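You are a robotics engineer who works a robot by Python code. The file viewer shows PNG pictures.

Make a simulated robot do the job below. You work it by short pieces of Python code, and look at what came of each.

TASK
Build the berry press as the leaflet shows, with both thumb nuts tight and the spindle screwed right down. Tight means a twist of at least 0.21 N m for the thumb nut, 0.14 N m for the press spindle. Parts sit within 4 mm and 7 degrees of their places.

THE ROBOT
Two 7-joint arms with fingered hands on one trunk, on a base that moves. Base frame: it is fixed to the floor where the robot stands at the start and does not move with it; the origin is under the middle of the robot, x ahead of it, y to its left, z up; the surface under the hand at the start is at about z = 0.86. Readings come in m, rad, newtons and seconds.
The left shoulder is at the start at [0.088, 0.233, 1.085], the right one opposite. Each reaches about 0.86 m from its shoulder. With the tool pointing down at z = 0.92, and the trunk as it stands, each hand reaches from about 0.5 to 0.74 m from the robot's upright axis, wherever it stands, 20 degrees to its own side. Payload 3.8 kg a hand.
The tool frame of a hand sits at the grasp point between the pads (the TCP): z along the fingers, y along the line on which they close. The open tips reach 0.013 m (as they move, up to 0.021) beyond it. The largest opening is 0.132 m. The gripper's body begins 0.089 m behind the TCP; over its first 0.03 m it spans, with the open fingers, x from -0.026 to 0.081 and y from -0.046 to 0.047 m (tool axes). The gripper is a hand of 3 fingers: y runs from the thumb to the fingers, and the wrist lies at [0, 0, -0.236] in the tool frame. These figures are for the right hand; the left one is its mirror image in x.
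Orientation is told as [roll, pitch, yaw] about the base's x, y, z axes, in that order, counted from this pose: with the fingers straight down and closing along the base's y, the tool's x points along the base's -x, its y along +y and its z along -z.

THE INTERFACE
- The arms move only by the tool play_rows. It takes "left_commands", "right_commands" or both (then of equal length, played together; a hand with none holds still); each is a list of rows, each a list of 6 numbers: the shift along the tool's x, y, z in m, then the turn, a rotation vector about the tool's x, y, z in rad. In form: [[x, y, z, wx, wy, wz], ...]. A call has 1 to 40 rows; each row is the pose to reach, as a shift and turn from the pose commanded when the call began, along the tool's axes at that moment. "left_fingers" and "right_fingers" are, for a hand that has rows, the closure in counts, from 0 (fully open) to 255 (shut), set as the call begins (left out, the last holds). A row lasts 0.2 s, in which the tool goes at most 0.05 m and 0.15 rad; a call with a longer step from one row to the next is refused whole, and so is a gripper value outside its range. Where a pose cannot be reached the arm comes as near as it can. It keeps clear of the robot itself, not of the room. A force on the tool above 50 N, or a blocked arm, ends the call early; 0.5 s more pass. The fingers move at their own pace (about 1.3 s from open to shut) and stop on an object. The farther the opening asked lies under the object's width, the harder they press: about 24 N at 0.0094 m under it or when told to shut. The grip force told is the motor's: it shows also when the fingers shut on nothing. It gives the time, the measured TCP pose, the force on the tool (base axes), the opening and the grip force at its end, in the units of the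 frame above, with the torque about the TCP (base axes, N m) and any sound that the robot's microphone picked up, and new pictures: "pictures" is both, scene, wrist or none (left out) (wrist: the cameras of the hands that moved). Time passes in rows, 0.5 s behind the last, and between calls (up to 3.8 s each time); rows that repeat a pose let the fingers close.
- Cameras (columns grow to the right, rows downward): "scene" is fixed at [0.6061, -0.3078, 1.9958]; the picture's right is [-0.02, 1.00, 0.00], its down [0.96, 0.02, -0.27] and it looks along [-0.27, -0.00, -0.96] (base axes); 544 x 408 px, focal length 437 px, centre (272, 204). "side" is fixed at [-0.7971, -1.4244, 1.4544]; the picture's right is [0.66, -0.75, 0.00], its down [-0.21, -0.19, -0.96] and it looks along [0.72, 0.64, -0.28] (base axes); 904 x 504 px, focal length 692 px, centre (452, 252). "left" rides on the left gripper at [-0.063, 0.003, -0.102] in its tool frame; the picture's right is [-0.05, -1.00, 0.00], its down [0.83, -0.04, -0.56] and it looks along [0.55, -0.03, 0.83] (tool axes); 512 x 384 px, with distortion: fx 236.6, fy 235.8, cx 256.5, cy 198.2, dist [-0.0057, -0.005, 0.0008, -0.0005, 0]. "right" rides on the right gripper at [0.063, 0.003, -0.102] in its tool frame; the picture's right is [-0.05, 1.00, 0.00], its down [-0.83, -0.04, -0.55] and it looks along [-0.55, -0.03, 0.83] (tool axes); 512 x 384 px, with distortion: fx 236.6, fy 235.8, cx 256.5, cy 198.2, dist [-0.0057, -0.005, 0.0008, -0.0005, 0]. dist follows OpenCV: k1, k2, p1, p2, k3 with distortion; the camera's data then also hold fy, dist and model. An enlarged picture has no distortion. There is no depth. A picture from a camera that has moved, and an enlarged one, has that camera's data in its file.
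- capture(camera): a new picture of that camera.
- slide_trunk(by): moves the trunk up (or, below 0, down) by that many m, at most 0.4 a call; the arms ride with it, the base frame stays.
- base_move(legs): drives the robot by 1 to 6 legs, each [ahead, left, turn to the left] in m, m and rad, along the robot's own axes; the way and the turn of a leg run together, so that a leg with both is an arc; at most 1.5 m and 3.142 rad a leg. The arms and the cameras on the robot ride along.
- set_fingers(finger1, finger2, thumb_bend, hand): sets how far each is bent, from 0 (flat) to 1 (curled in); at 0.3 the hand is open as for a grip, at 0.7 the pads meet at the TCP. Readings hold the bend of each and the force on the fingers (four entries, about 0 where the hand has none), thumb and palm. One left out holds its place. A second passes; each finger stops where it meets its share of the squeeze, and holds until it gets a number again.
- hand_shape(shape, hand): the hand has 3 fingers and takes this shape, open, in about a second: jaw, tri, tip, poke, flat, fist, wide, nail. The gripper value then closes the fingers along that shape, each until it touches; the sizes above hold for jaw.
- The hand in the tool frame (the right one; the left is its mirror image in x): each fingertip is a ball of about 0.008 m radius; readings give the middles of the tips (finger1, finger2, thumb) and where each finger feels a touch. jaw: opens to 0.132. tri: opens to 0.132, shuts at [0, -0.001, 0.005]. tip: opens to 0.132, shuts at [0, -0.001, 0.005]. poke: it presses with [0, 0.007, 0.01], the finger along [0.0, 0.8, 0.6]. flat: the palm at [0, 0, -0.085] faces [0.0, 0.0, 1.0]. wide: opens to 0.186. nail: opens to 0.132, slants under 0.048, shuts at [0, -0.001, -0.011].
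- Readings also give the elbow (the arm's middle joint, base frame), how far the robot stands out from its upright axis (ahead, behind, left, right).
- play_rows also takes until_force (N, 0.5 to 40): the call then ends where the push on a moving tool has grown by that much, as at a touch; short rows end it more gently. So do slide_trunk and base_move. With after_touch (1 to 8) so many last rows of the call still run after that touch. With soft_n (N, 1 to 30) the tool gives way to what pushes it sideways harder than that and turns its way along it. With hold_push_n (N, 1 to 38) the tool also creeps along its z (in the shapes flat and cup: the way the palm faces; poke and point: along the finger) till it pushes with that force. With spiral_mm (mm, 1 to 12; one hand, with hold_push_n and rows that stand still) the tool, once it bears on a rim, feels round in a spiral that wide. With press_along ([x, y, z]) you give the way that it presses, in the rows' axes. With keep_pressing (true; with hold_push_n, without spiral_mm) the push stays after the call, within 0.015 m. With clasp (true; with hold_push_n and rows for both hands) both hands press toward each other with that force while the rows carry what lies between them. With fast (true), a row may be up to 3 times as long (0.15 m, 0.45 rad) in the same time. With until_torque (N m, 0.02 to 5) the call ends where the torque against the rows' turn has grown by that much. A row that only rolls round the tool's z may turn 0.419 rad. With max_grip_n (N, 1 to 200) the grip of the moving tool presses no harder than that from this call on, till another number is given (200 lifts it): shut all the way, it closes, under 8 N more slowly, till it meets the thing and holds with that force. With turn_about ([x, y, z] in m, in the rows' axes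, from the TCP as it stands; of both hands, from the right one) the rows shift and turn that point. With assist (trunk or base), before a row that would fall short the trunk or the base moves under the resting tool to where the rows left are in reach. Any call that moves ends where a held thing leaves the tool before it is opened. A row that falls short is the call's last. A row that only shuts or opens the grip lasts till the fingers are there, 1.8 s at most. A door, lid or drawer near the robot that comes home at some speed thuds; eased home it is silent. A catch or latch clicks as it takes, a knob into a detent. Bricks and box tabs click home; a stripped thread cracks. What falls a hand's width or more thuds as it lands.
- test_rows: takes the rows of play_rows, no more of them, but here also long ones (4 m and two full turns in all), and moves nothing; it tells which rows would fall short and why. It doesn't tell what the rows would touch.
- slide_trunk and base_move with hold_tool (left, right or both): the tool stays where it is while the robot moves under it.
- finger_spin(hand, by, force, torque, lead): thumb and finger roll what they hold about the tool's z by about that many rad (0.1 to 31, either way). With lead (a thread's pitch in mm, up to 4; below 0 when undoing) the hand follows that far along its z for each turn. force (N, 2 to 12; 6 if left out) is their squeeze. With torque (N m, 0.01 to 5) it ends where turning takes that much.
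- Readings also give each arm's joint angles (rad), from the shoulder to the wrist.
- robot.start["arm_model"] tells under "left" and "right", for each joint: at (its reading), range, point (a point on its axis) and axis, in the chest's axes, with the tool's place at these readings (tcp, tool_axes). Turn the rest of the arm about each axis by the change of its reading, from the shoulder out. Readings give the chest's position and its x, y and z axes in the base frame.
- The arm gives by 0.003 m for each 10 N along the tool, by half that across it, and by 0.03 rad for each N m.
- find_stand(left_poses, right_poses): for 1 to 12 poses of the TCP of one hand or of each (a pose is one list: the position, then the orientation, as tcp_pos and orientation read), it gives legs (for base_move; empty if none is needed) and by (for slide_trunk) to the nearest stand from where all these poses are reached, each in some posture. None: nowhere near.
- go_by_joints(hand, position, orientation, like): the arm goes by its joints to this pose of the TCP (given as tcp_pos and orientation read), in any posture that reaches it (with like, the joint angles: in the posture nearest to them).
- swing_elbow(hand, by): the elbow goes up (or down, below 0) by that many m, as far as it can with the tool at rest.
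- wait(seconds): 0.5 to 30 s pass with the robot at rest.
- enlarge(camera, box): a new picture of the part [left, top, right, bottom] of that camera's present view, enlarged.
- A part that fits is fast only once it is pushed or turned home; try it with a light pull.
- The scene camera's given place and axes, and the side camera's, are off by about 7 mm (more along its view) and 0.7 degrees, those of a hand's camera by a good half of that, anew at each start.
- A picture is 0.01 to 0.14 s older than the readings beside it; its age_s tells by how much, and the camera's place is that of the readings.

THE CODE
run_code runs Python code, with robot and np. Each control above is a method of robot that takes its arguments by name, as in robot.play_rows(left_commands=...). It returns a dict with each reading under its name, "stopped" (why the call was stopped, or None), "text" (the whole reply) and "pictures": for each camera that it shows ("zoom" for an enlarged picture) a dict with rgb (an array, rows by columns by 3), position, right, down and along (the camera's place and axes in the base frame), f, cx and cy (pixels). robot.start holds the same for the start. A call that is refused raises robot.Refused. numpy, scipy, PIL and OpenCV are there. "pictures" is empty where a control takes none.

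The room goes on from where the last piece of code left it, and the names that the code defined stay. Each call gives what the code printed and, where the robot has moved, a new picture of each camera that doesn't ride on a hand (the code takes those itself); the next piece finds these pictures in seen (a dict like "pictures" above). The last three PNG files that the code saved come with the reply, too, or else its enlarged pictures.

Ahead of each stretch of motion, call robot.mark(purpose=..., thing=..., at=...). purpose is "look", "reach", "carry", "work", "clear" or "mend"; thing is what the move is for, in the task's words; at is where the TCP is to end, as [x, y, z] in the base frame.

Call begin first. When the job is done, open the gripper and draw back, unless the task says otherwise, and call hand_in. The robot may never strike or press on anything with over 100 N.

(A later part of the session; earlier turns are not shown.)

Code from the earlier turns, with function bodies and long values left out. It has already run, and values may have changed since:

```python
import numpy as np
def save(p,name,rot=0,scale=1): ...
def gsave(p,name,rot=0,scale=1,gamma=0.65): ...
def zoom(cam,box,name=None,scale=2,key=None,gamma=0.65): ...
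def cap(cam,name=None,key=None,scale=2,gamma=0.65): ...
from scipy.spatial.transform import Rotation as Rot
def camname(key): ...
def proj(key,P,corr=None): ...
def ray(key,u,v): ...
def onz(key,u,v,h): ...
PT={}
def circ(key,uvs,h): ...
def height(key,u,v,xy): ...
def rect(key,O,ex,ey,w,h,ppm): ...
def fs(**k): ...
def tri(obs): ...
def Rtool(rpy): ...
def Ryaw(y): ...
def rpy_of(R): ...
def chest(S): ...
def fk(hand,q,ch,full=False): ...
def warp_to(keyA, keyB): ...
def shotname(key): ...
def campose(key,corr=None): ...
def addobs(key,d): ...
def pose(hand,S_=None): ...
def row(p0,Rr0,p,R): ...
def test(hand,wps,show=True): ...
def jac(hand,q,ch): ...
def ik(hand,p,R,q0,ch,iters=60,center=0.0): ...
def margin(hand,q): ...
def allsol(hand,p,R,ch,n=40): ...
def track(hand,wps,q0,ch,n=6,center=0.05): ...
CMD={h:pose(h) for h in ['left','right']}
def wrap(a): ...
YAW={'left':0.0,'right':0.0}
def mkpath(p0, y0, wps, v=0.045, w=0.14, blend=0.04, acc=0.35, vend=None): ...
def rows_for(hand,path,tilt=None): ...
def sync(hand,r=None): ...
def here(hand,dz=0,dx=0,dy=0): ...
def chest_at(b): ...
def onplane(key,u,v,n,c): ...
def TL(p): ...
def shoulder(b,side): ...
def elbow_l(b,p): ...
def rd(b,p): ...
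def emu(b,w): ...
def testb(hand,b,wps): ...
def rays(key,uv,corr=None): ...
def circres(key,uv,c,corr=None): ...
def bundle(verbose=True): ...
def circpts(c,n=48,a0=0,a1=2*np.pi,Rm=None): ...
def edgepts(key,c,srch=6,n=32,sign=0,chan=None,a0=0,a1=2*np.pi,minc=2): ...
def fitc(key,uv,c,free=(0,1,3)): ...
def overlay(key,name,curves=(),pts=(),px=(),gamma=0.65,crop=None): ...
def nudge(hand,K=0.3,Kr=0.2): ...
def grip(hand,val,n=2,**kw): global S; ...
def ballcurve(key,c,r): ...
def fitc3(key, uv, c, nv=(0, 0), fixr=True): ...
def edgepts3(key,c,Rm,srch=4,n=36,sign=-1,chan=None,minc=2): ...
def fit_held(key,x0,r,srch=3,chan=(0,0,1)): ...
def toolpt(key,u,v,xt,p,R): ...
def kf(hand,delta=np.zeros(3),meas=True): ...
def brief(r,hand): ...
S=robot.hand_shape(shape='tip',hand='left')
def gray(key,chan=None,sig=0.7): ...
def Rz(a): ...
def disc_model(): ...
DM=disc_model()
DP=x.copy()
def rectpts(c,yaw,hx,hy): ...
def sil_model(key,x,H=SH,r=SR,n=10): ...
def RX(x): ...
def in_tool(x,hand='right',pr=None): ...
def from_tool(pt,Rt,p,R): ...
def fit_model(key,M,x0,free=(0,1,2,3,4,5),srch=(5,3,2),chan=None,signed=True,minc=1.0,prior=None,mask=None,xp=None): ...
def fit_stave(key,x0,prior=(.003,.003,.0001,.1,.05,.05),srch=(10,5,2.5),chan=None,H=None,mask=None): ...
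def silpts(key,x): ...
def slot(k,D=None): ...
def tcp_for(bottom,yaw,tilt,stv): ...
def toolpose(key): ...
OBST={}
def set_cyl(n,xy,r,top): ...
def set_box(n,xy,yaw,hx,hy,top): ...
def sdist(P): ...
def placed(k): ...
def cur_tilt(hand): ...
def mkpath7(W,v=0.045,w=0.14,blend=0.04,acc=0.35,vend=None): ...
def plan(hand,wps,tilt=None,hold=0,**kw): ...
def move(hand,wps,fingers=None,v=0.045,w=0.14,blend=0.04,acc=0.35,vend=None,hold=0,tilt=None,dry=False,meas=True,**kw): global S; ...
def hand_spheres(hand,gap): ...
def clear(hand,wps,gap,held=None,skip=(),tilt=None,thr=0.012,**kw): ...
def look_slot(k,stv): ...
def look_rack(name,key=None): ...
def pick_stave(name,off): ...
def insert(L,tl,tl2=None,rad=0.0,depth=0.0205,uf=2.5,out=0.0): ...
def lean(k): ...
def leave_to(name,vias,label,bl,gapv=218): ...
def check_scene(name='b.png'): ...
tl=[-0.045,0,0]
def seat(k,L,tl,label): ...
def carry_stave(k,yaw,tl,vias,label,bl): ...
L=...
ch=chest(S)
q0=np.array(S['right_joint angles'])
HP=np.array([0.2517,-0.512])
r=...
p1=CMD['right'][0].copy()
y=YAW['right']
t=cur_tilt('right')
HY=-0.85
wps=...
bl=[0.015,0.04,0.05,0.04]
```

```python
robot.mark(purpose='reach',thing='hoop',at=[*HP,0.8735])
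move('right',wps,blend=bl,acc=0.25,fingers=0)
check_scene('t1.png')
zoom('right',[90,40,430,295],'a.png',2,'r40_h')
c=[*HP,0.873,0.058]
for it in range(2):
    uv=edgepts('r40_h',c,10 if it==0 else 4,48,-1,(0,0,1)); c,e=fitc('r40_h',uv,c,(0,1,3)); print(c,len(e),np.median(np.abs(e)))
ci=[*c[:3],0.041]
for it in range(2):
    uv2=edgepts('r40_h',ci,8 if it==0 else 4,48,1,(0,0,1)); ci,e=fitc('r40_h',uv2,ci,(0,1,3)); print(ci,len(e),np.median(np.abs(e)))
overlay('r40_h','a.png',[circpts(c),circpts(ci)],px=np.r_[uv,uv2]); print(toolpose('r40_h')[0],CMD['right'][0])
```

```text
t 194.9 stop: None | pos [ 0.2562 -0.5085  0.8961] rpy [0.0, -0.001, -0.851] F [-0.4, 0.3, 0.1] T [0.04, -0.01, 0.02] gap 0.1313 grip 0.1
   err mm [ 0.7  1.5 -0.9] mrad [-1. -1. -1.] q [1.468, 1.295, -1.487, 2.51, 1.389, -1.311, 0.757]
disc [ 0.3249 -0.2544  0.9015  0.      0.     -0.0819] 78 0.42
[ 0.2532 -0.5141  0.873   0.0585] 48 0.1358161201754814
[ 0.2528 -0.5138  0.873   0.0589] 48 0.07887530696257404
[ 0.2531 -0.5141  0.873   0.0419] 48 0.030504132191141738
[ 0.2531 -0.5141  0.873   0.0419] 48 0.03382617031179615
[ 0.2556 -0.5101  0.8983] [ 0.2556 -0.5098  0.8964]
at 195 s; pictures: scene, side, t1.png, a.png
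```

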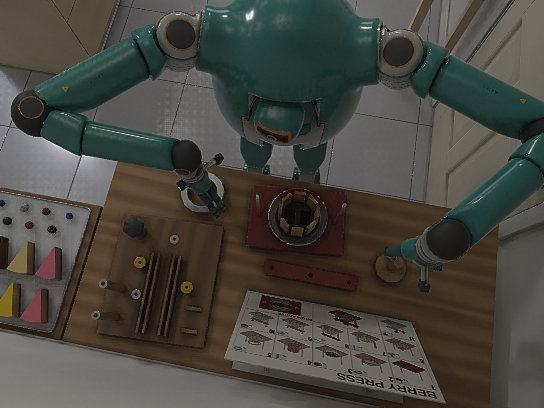

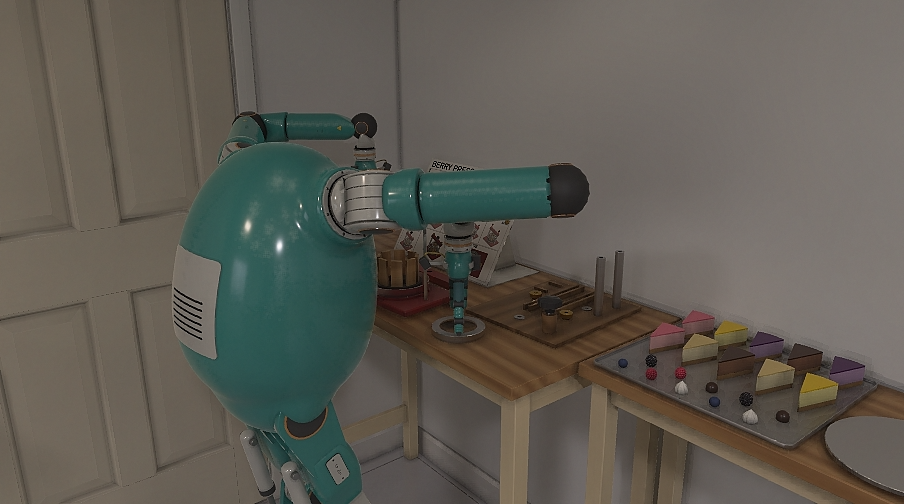

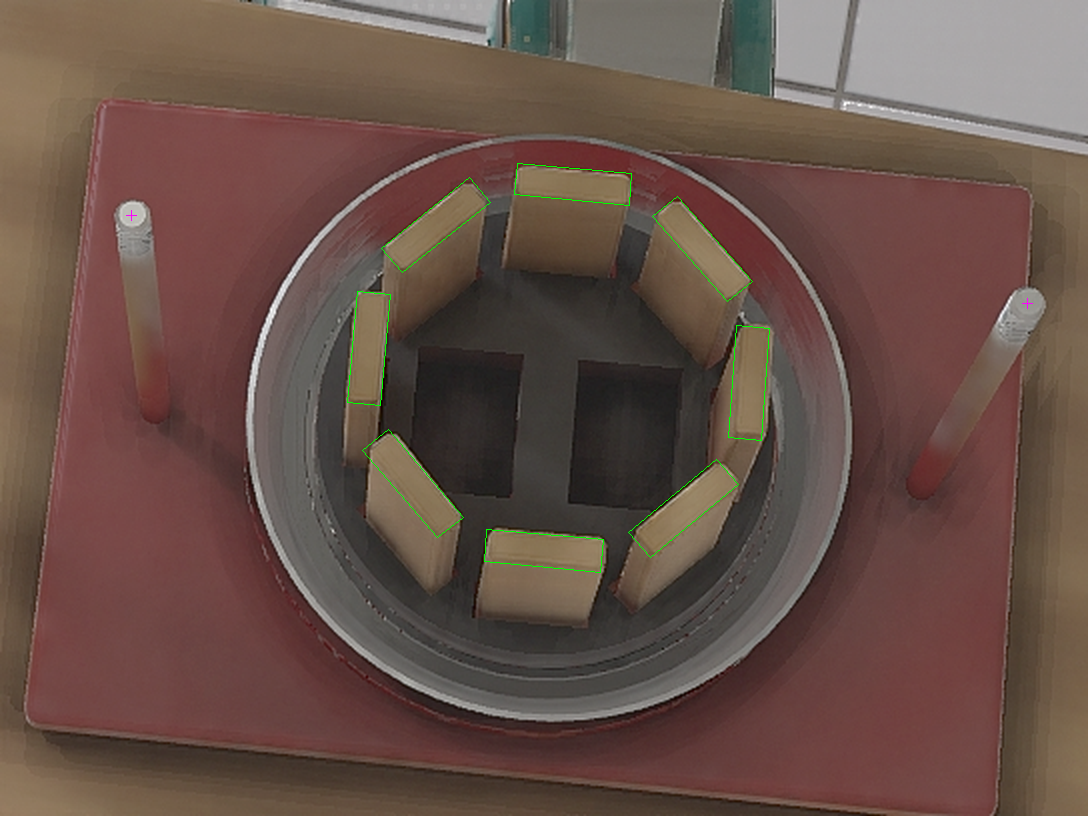

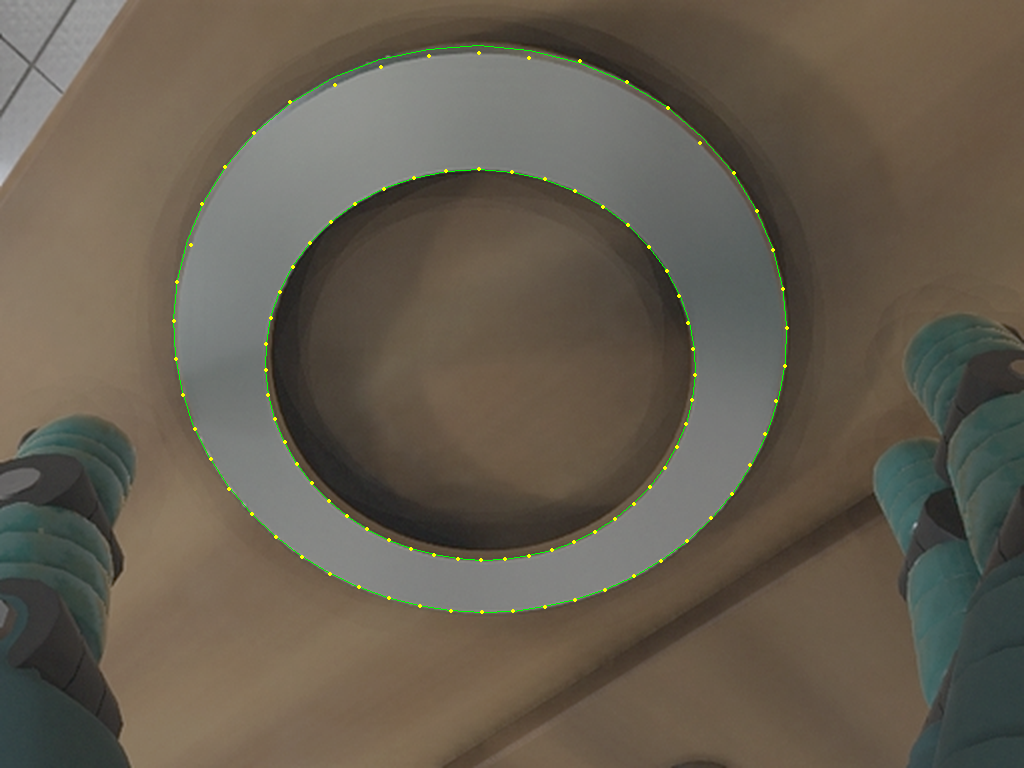

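```python
ci2,e=fitc('r40_h',uv2,[*ci[:3],0.041],(0,1,2)); tp=toolpose('r40_h')[0]; d=ci2[:3]-tp; print(ci2,d*1000,np.median(np.abs(e)))
tgt=CMD['right'][0]+d+[0,0,0.0003]+Ryaw(HY)@[0,0.0005,0]; print(tgt)
if move('right',[[*tgt,HY]],v=0.015,dry=True):
    move('right',[[*tgt,HY]],v=0.015,meas=False)
    zoom('right',[60,60,460,360],'a.png',2,'r41_h')
    c3,e=fitc('r41_h',edgepts('r41_h',[*(toolpose('r41_h')[0]),0.041],12,48,1,(0,0,1)),[*(toolpose('r41_h')[0]),0.041],(0,1,2)); p,R=toolpose('r41_h'); print('hoop in tool',R.T@(c3[:3]-p)*1000,np.median(np.abs(e)))
    overlay('r41_h','a.png',[circpts(c3)])
```

```text
[ 0.2523 -0.513   0.8757  0.041 ] [ -3.2997  -2.9292 -22.5656] 0.032995086064000895
[ 0.2527 -0.5124  0.8741]
  test 4 every row is in reach
 t 196.2 stop: None | pos [ 0.2537 -0.5119  0.8735] rpy [-0.002, -0.003, -0.851] F [0.2, 0.6, -0.3] T [0.0, 0.0, 0.02] gap 0.1313 grip 0.2
   err mm [ 1.   0.5 -0.6] mrad [-4. -0. -1.] q [1.41, 1.278, -1.518, 2.499, 1.306, -1.292, 0.764]
hoop in tool [-0.2302  0.0784  0.2483] 0.025531868195335004
at 196 s; pictures: scene, side, a.png
```

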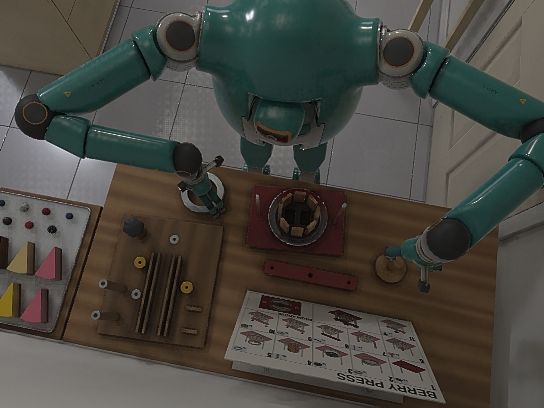

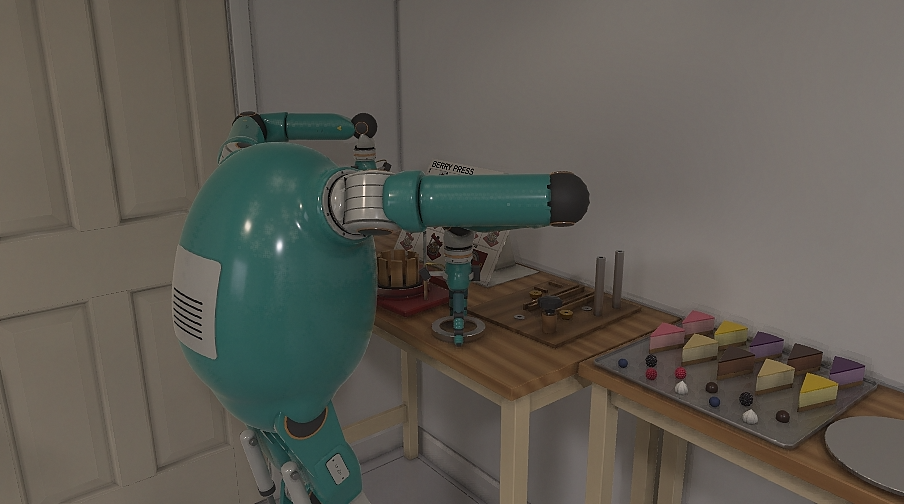

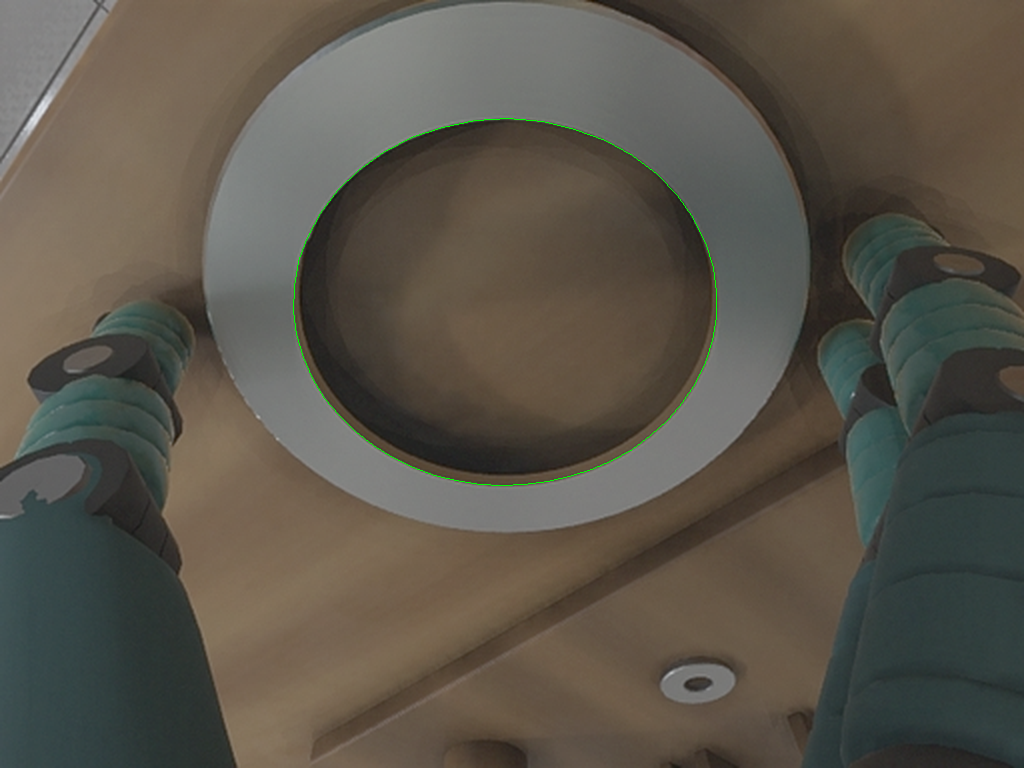

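```python
r=grip('right',255,1,max_grip_n=13)
def look_hoop(key,x0=None,file='a.png',box=[60,60,460,360]):
    zoom('right',box,file,2,key); p,R=toolpose(key)
    x=np.r_[p,0,0] if x0 is None else np.r_[p+R@x0,0,0]
    for it in range(3):
        Rm=Rot.from_rotvec([x[3],x[4],0]).as_matrix(); uv=edgepts3(key,[*x[:3],0.041],Rm,(10,5,3)[it],64,sign=1,chan=(0,0,1)); x,e=fitc3(key,uv,[*x[:3],0.041],x[3:])
    Rm=Rot.from_rotvec([x[3],x[4],0]).as_matrix()
    print('hoop',x,'in tool mm',(R.T@(x[:3]-p)*1000).round(2),'normal in tool',(R.T@Rm[:,2]).round(3),len(e),np.median(np.abs(e)).round(3))
    overlay(key,file,[circpts([*x[:3],0.041],Rm=Rm)],px=uv); return x,R.T@(x[:3]-p),R.T@Rm[:,2]
xh,hpt,hn=look_hoop('r42_h')
```

```text
t 197.8 stop: None | pos [ 0.2538 -0.5123  0.8738] rpy [-0.002, -0.003, -0.851] F [-0.13, -0.12, 0.2] T [0.01, 0.04, 0.04] gap 0.1102 grip 13.2
    right_touch : [[0.0108, 0.0571, 0.005], [-0.0099, 0.056, 0.0054], [0.001, -0.0578, 0.0041]]
   tips [[0.0118, 0.0626, 0.0053], [-0.0124, 0.0615, 0.0061], [-0.0005, -0.0646, 0.0052]] ff [5.8, 5.9, 0.1, 0.0, 11.7, 0.0] bend [0.37, 0.38, 0.37]
hoop [ 0.2518 -0.5122  0.8758 -0.0012  0.0006] in tool mm [0.81 0.38 0.16] normal in tool [-0.007 -0.003 -1.   ] 64 0.028
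at 198 s; pictures: scene, side, a.png
```

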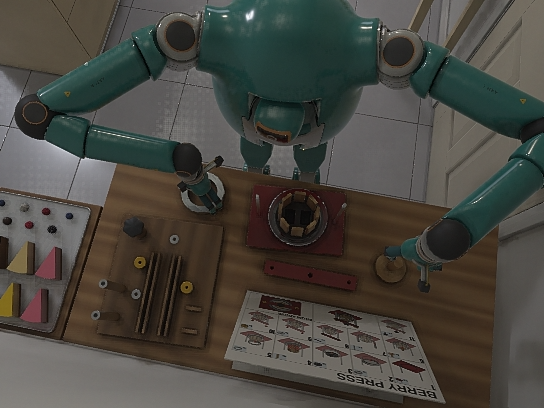

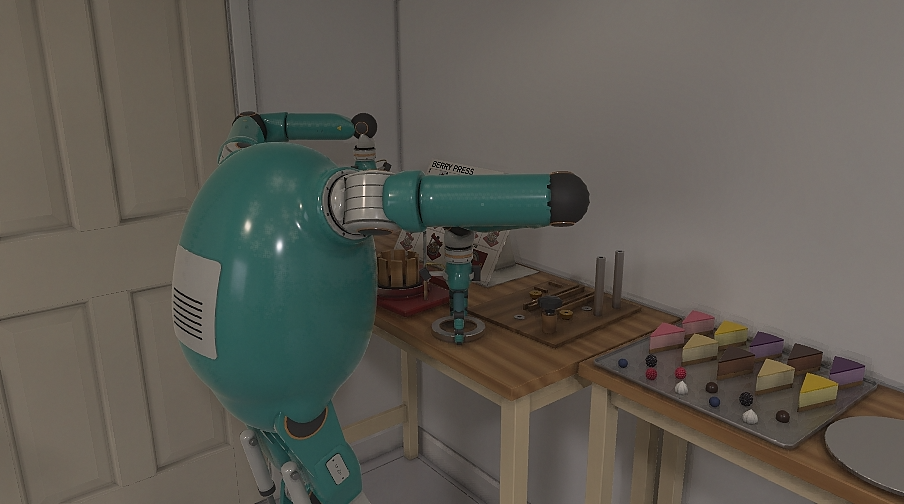

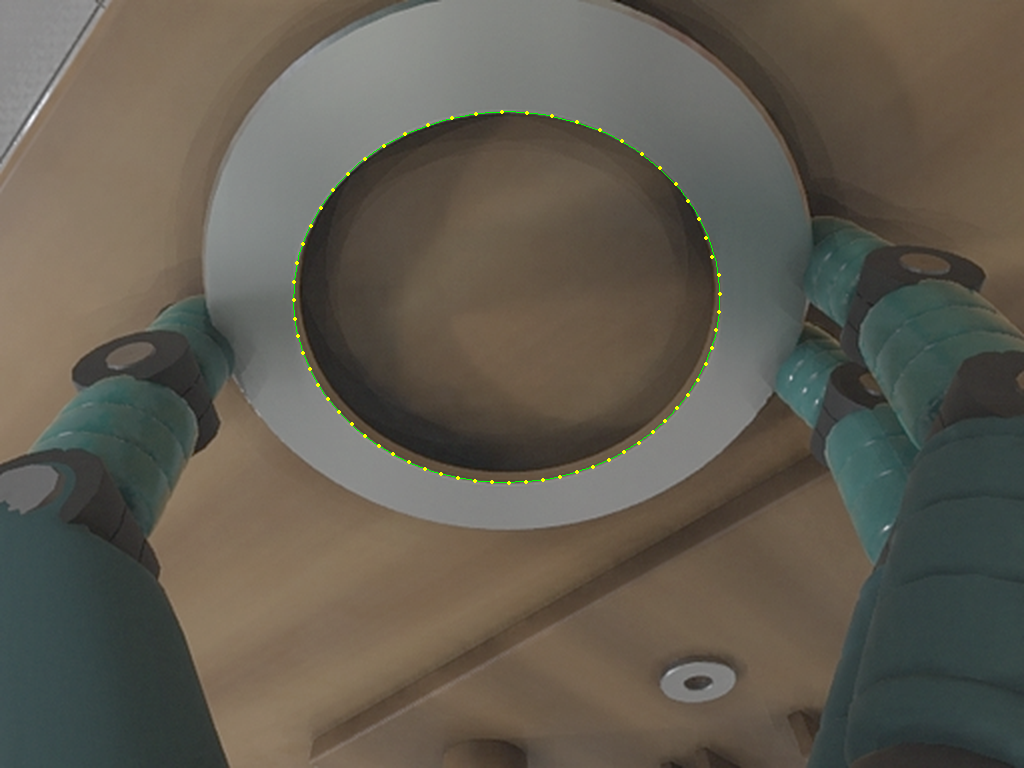

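```python
HHOOP=np.array([[0.05*np.cos(a),0.05*np.sin(a),0.007,0.0095] for a in np.linspace(0,2*np.pi,32,endpoint=False)])
C0=DP[:2]; T=np.r_[C0-(Ryaw(HY)@hpt)[:2],0.987]
p1=CMD['right'][0].copy()
wps=[[*(p1+[0.003,0.002,0.02]),HY],[0.282,-0.492,0.975,HY],[0.305,-0.45,1.088,HY],[T[0],T[1],1.088,HY],[*T,HY]]; bl=[0.01,0.03,0.04,0.035]
cl=clear('right',wps,0.111,held=HHOOP,blend=bl,acc=0.2,v=0.035,vend=0.12,skip=('pan',),thr=0.03)
if cl>0.005 and move('right',wps,blend=bl,acc=0.2,v=0.035,vend=0.12,dry=True):
    robot.mark(purpose='carry',thing='hoop',at=[T[0],T[1],0.967])
    move('right',wps,blend=bl,acc=0.2,v=0.035,vend=0.12,meas='load')
    xh,hpt,hn=look_hoop('r43_h',hpt)
    zoom('right',[130,70,390,265],'b.png',2,'r43_w')
    D,E2,res2=fit_model('r43_w',DM,DP,srch=(9,4,2),prior=(.003,.003,.0015,.004,.004,.02),xp=DP); print(D,len(res2),np.median(np.abs(res2)))
    overlay('r43_w','b.png',[rectpts(slot(k,D)[0]+[0,0,0.0625],slot(k,D)[1],0.004,0.014) for k in range(8)],px=E2)
```

```text
clearance mm: {'pRt': (17.9, 10), 'st6': (6.0, 21), 'st2': (6.0, 21), 'st3': (6.0, 21), 'st4': (6.0, 21), 'st5': (6.0, 21), 'st7': (6.0, 21), 'st0': (6.0, 21), 'st1': (6.0, 21)} rows 21
  test 21 every row is in reach
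 t 202.3 stop: None | pos [ 0.326  -0.2561  0.9875] rpy [-0.002, -0.003, -0.851] F [-0.3, 0.8, -2.2] T [0.02, 0.01, -0.01] gap 0.1096 grip 12.6
    right_touch : [[0.0105, 0.056, 0.0043], [-0.0098, 0.0566, 0.0045], [0.0011, -0.0572, 0.004]]
   err mm [ 0.9 -0.7  0.5] mrad [-4. -0. -1.] q [1.929, 0.504, -1.438, 1.878, 1.77, -1.384, 0.955]
hoop [ 0.325  -0.2546  0.9869 -0.0002 -0.0002] in tool mm [0.79 0.57 0.35] normal in tool [-0.008 -0.003 -1.   ] 64 0.028
[ 0.3247 -0.2554  0.9013 -0.0003  0.0005 -0.0789] 33 0.11981628225478218
at 202 s; pictures: scene, side, a.png, b.png
```

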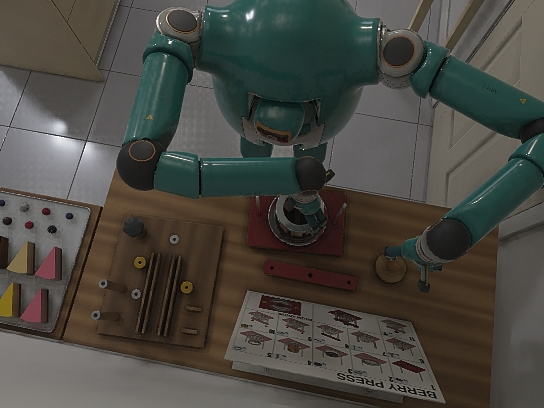

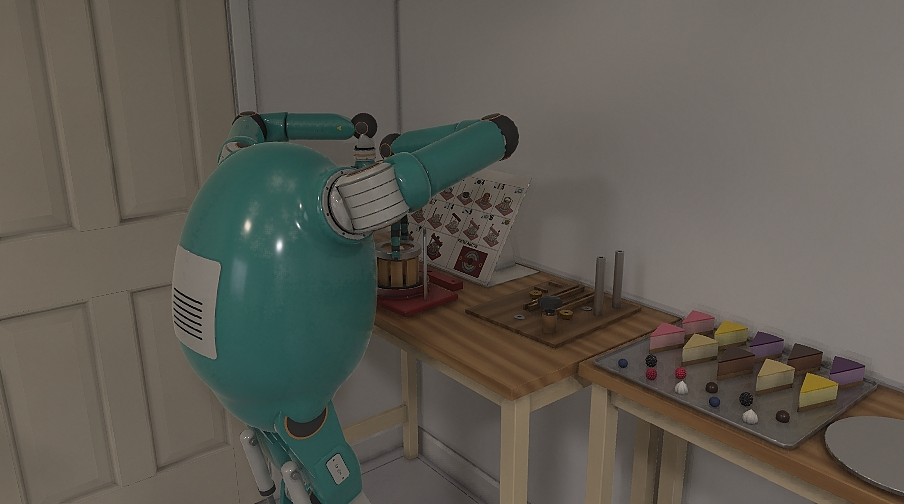

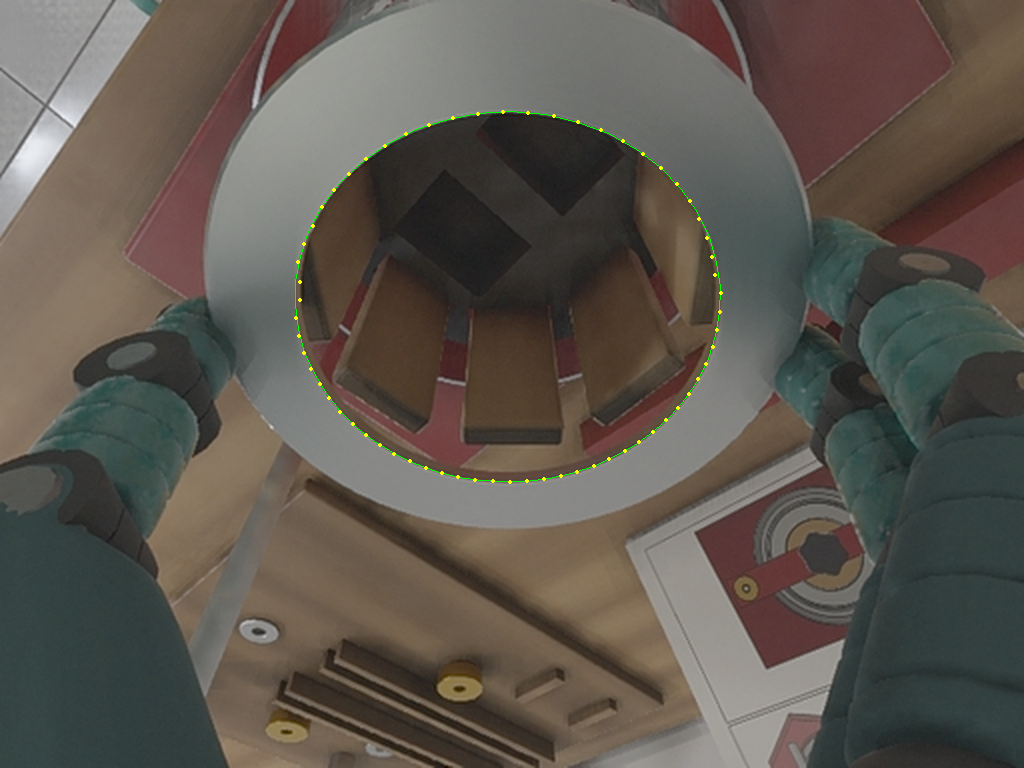

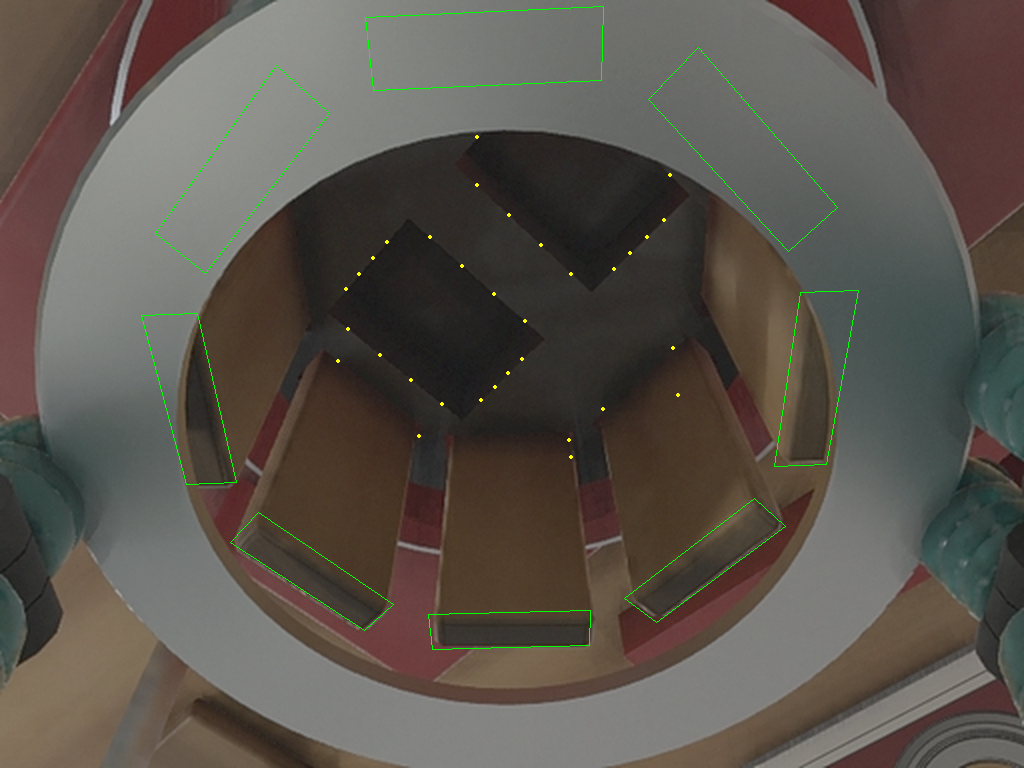

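```python
p,R=toolpose('r43_w'); hc=p+R@hpt; d=D[:3]+[0,0,0.0625]-hc; print('to go mm',d*1000)
p1=CMD['right'][0]+[d[0],d[1],0]
wps=[[*(p1-[0,0,0.005]),HY],[*(p1+[0,0,d[2]+0.0005]),HY]]
r=move('right',wps,v=0.004,acc=0.7,blend=0.001,until_force=2.5,meas=False)
xh,hpt2,hn2=look_hoop('r44_h',hpt)
zoom('right',[130,70,390,265],'b.png',2,'r44_w')
D2,E2,res2=fit_model('r44_w',DM,DP,srch=(9,4,2),prior=(.003,.003,.0015,.004,.004,.02),xp=DP); print(D2,len(res2),np.median(np.abs(res2)))
p,R=toolpose('r44_w'); print('hoop top - disc top mm',(p+R@hpt2-D2[:3])*1000)
overlay('r44_w','b.png',[rectpts(slot(k,D2)[0]+[0,0,0.0625],slot(k,D2)[1],0.004,0.014) for k in range(8)],px=E2)
zoom('side',[370,215,450,305],'c.png',2,'d_h')
```

```text
to go mm [ -0.3514  -0.8518 -23.1486]
 t 204.3 stop: stopped in row 7 (right hand): the force on the tool changed by as much as was asked; the commanded pose now lies on the row's line, as far along as the tool got | pos [ 0.325  -0.2567  0.9683] rpy [0.0, -0.003, -0.851] F [0.1, 0.0, 0.6] T [0.01, -0.01, -0.01] gap 0.1063 grip 13.2
    right_touch : [[0.0105, 0.0554, 0.004], [-0.01, 0.0544, 0.0045], [0.001, -0.0587, 0.0032]]
hoop [ 0.3236 -0.2563  0.9698 -0.0028  0.0003] in tool mm [ 0.82 -0.59 -0.59] normal in tool [-0.008  0.    -1.   ] 64 0.026
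[ 0.325  -0.2556  0.9029  0.0009 -0.0033 -0.0786] 41 0.2645819121114449
hoop top - disc top mm [-1.3838 -0.6694 66.9802]
at 204 s; pictures: scene, side, a.png, b.png, c.png
```

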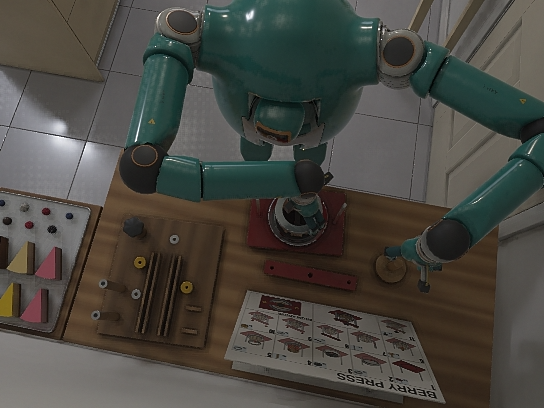

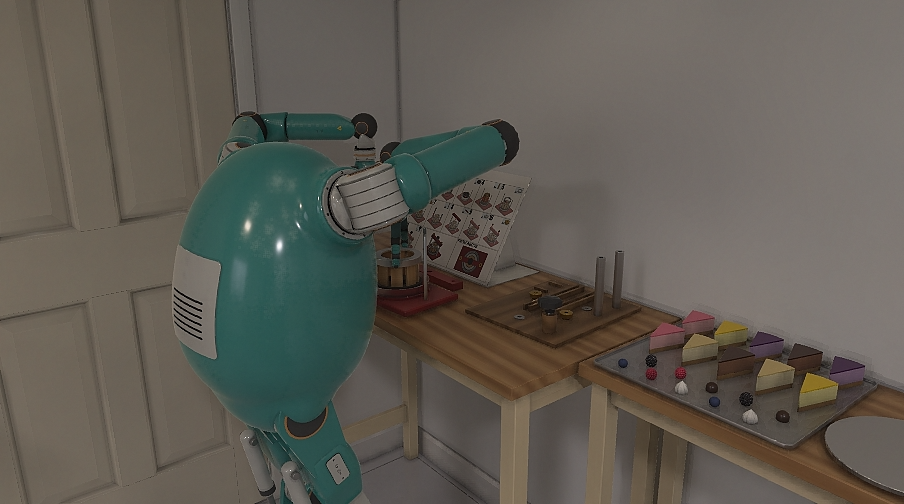

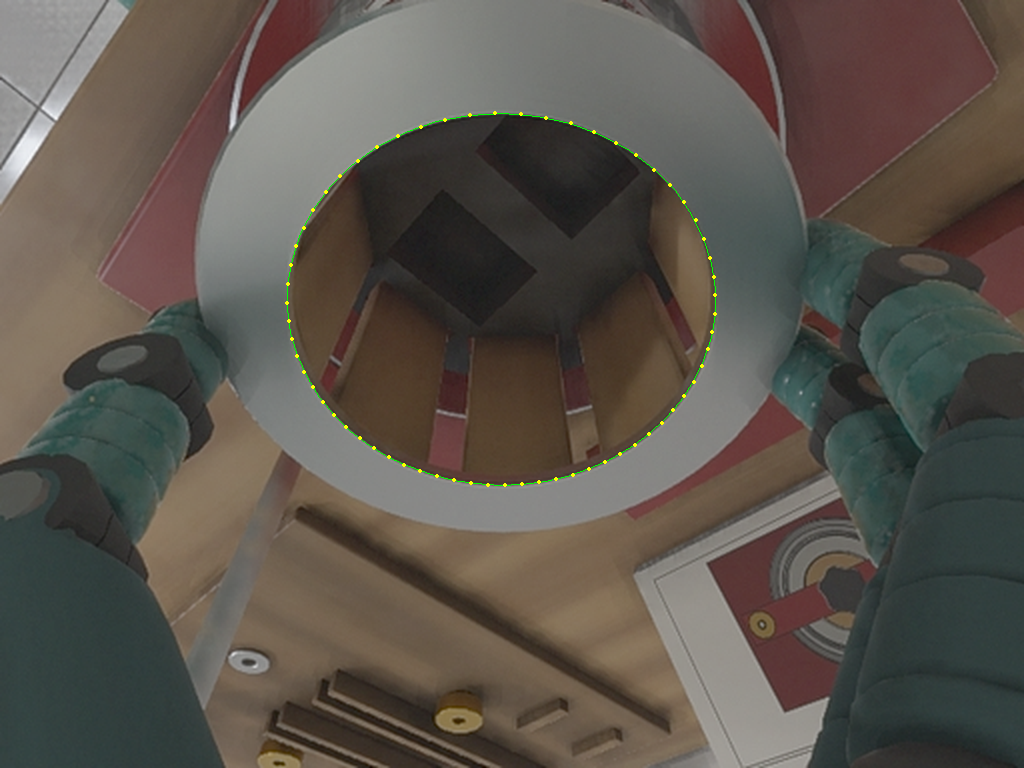

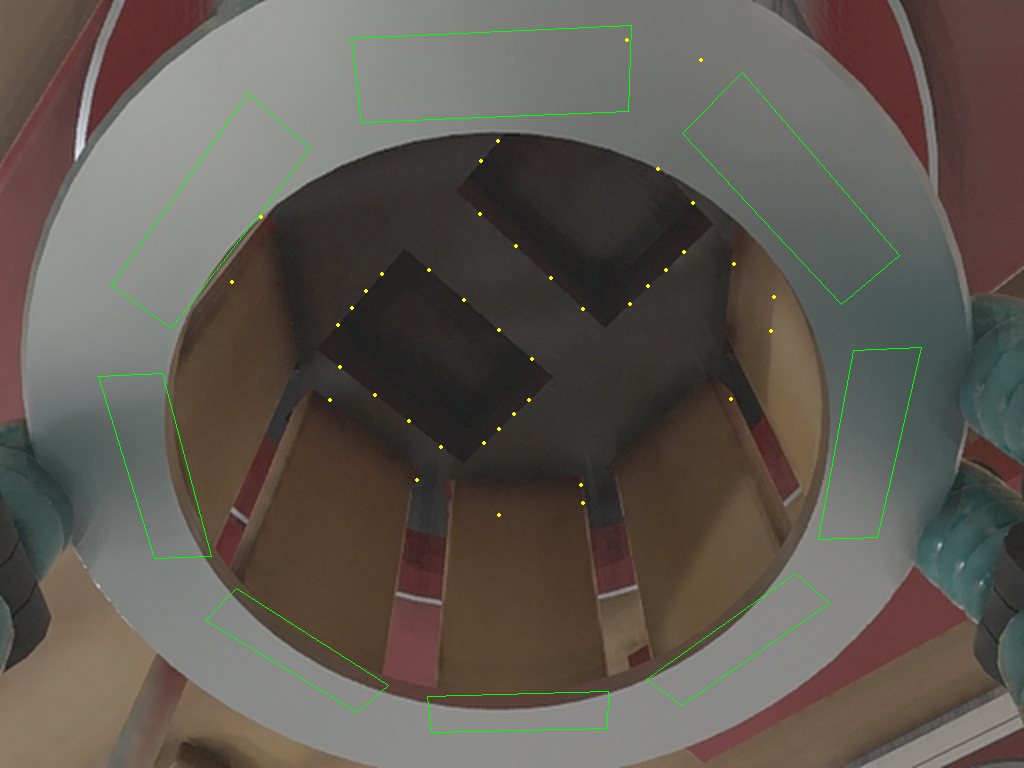

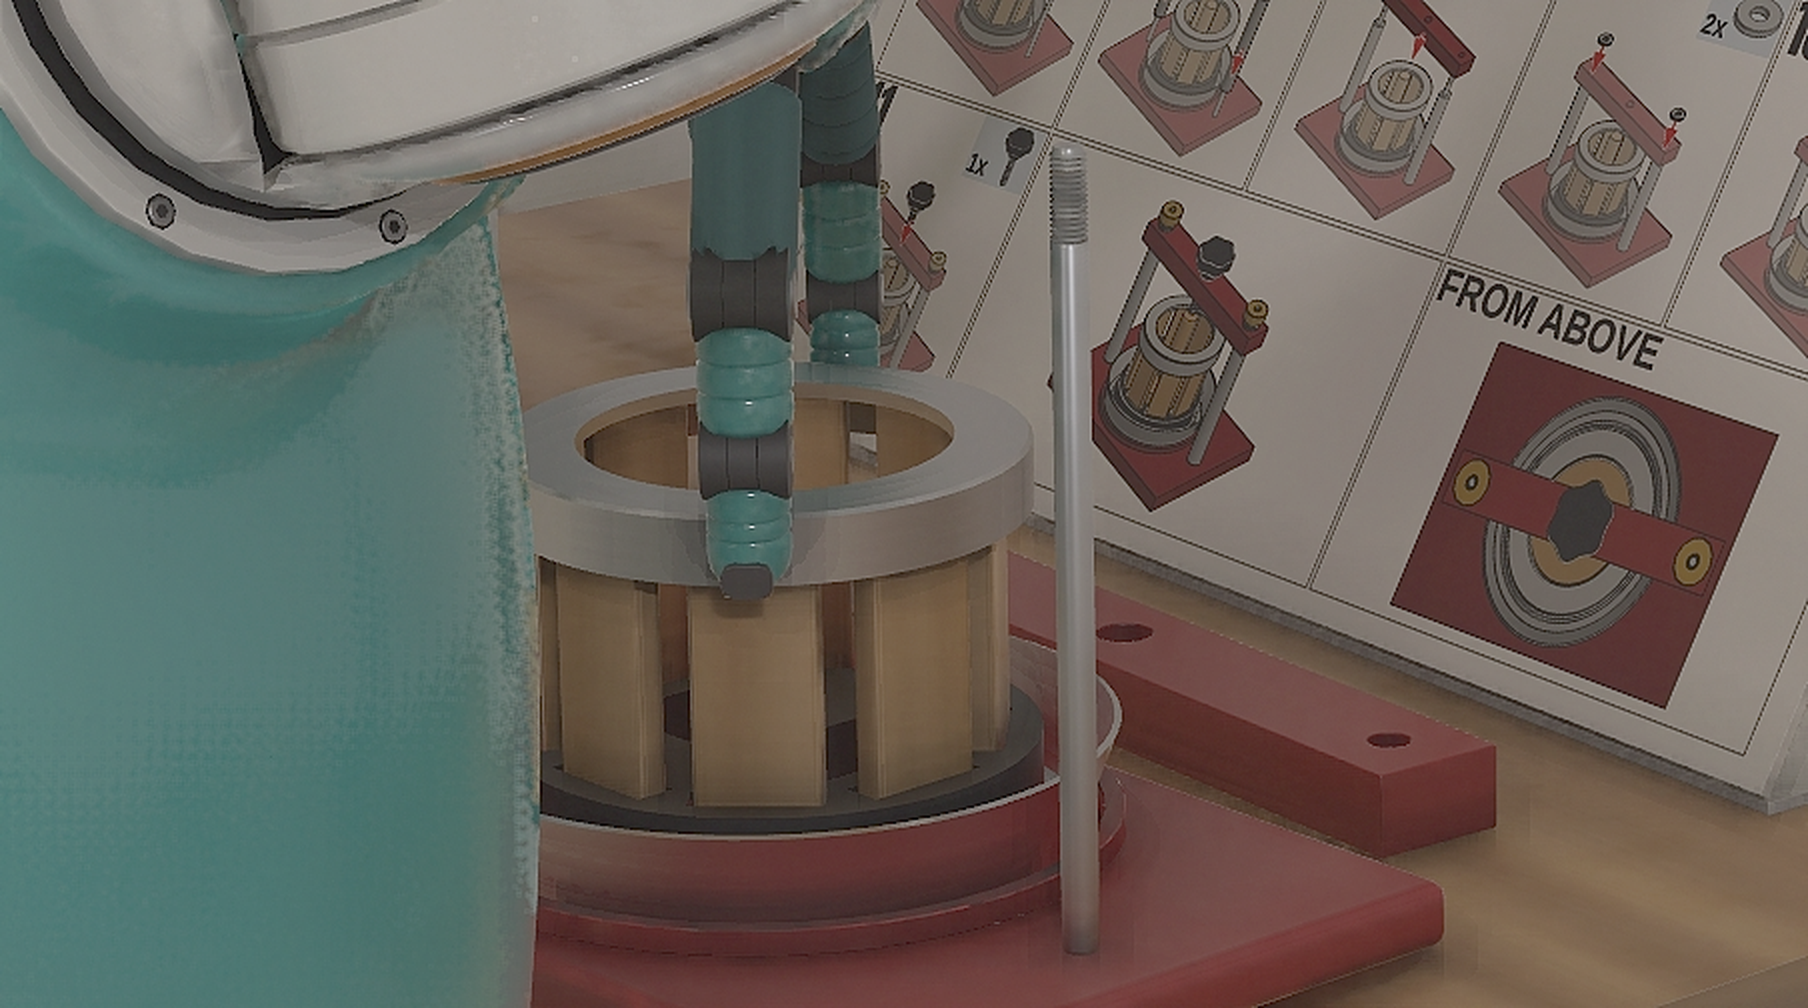

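```python
robot.mark(purpose='clear',thing='hoop',at=list(CMD['right'][0]+[0,0,0.11]))
grip('right',8,1)
for k in range(8): OBST.pop('st%d'%k)
set_cyl('hoop',DP[:2],0.058,0.9685)
p1=CMD['right'][0].copy(); SL1=np.array([0.5137,-0.7015]); SL2=np.array([0.5835,-0.7099])
wps=[[*(p1+[0,0,0.04]),HY],[0.345,-0.265,1.088,HY],[0.43,-0.47,1.088,HY],[*SL1,1.06,HY],[*SL1,1.028,HY]]; bl=[0.02,0.03,0.06,0.025]
cl=clear('right',wps,0.128,blend=bl,acc=0.25,skip=('pan',),thr=0.03)
if cl>0.002 and move('right',wps,blend=bl,acc=0.25,dry=True):
    robot.mark(purpose='reach',thing='sleeve',at=[*SL1,0.987])
    move('right',wps,blend=bl,acc=0.25)
    zoom('scene',[250,175,345,255],'t1.png',2,'s_h')
    c=[*DP[:2],0.968,0.041]
    for it in range(2):
        uv=edgepts('s_h',c,6 if it==0 else 3,48,1,(0,0,1)); c,e=fitc('s_h',uv,c,(0,1,3)); print(c,len(e),np.median(np.abs(e)))
    overlay('s_h','t1.png',[circpts(c)],[PT['pRt'],PT['pLt']],px=uv); HC=np.array(c)
    zoom('right',[200,100,320,220],'a.png',2,'r45_s')
    zoom('left',[176,70,336,230],'b.png',2,'l45_p')
```

```text
t 205.6 stop: None | pos [ 0.325  -0.2568  0.9681] rpy [-0.002, -0.003, -0.851] F [0.21, -0.2, 0.38] T [0.03, 0.0, -0.01] gap 0.1265 grip 0.0
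   tips [[0.0119, 0.0724, 0.0049], [-0.0117, 0.0714, 0.0053], [0.0004, -0.0746, 0.004]] ff [0.0, 0.1, 0.0, 0.0, 0.0, 0.0] bend [0.31, 0.31, 0.32]
  clearance mm: {'pRt': (22.6, 6), 'hoop': (4.1, 1)} rows 17
  test 17 every row is in reach
 t 209.6 stop: None | pos [ 0.5134 -0.7028  1.0291] rpy [0.0, -0.003, -0.851] F [0.4, 0.2, 0.0] T [0.02, 0.02, -0.01] gap 0.1264 grip 0.0
   err mm [-0.3 -1.3  1.1] mrad [-2. -2. -1.] q [1.648, 1.227, -1.368, 1.265, 1.759, -1.588, -0.401]
[ 0.323  -0.2549  0.968   0.041 ] 48 0.03859471831830812
[ 0.323  -0.2548  0.968   0.041 ] 48 0.033813147716374725
at 210 s; pictures: scene, side, t1.png, a.png, b.png
```

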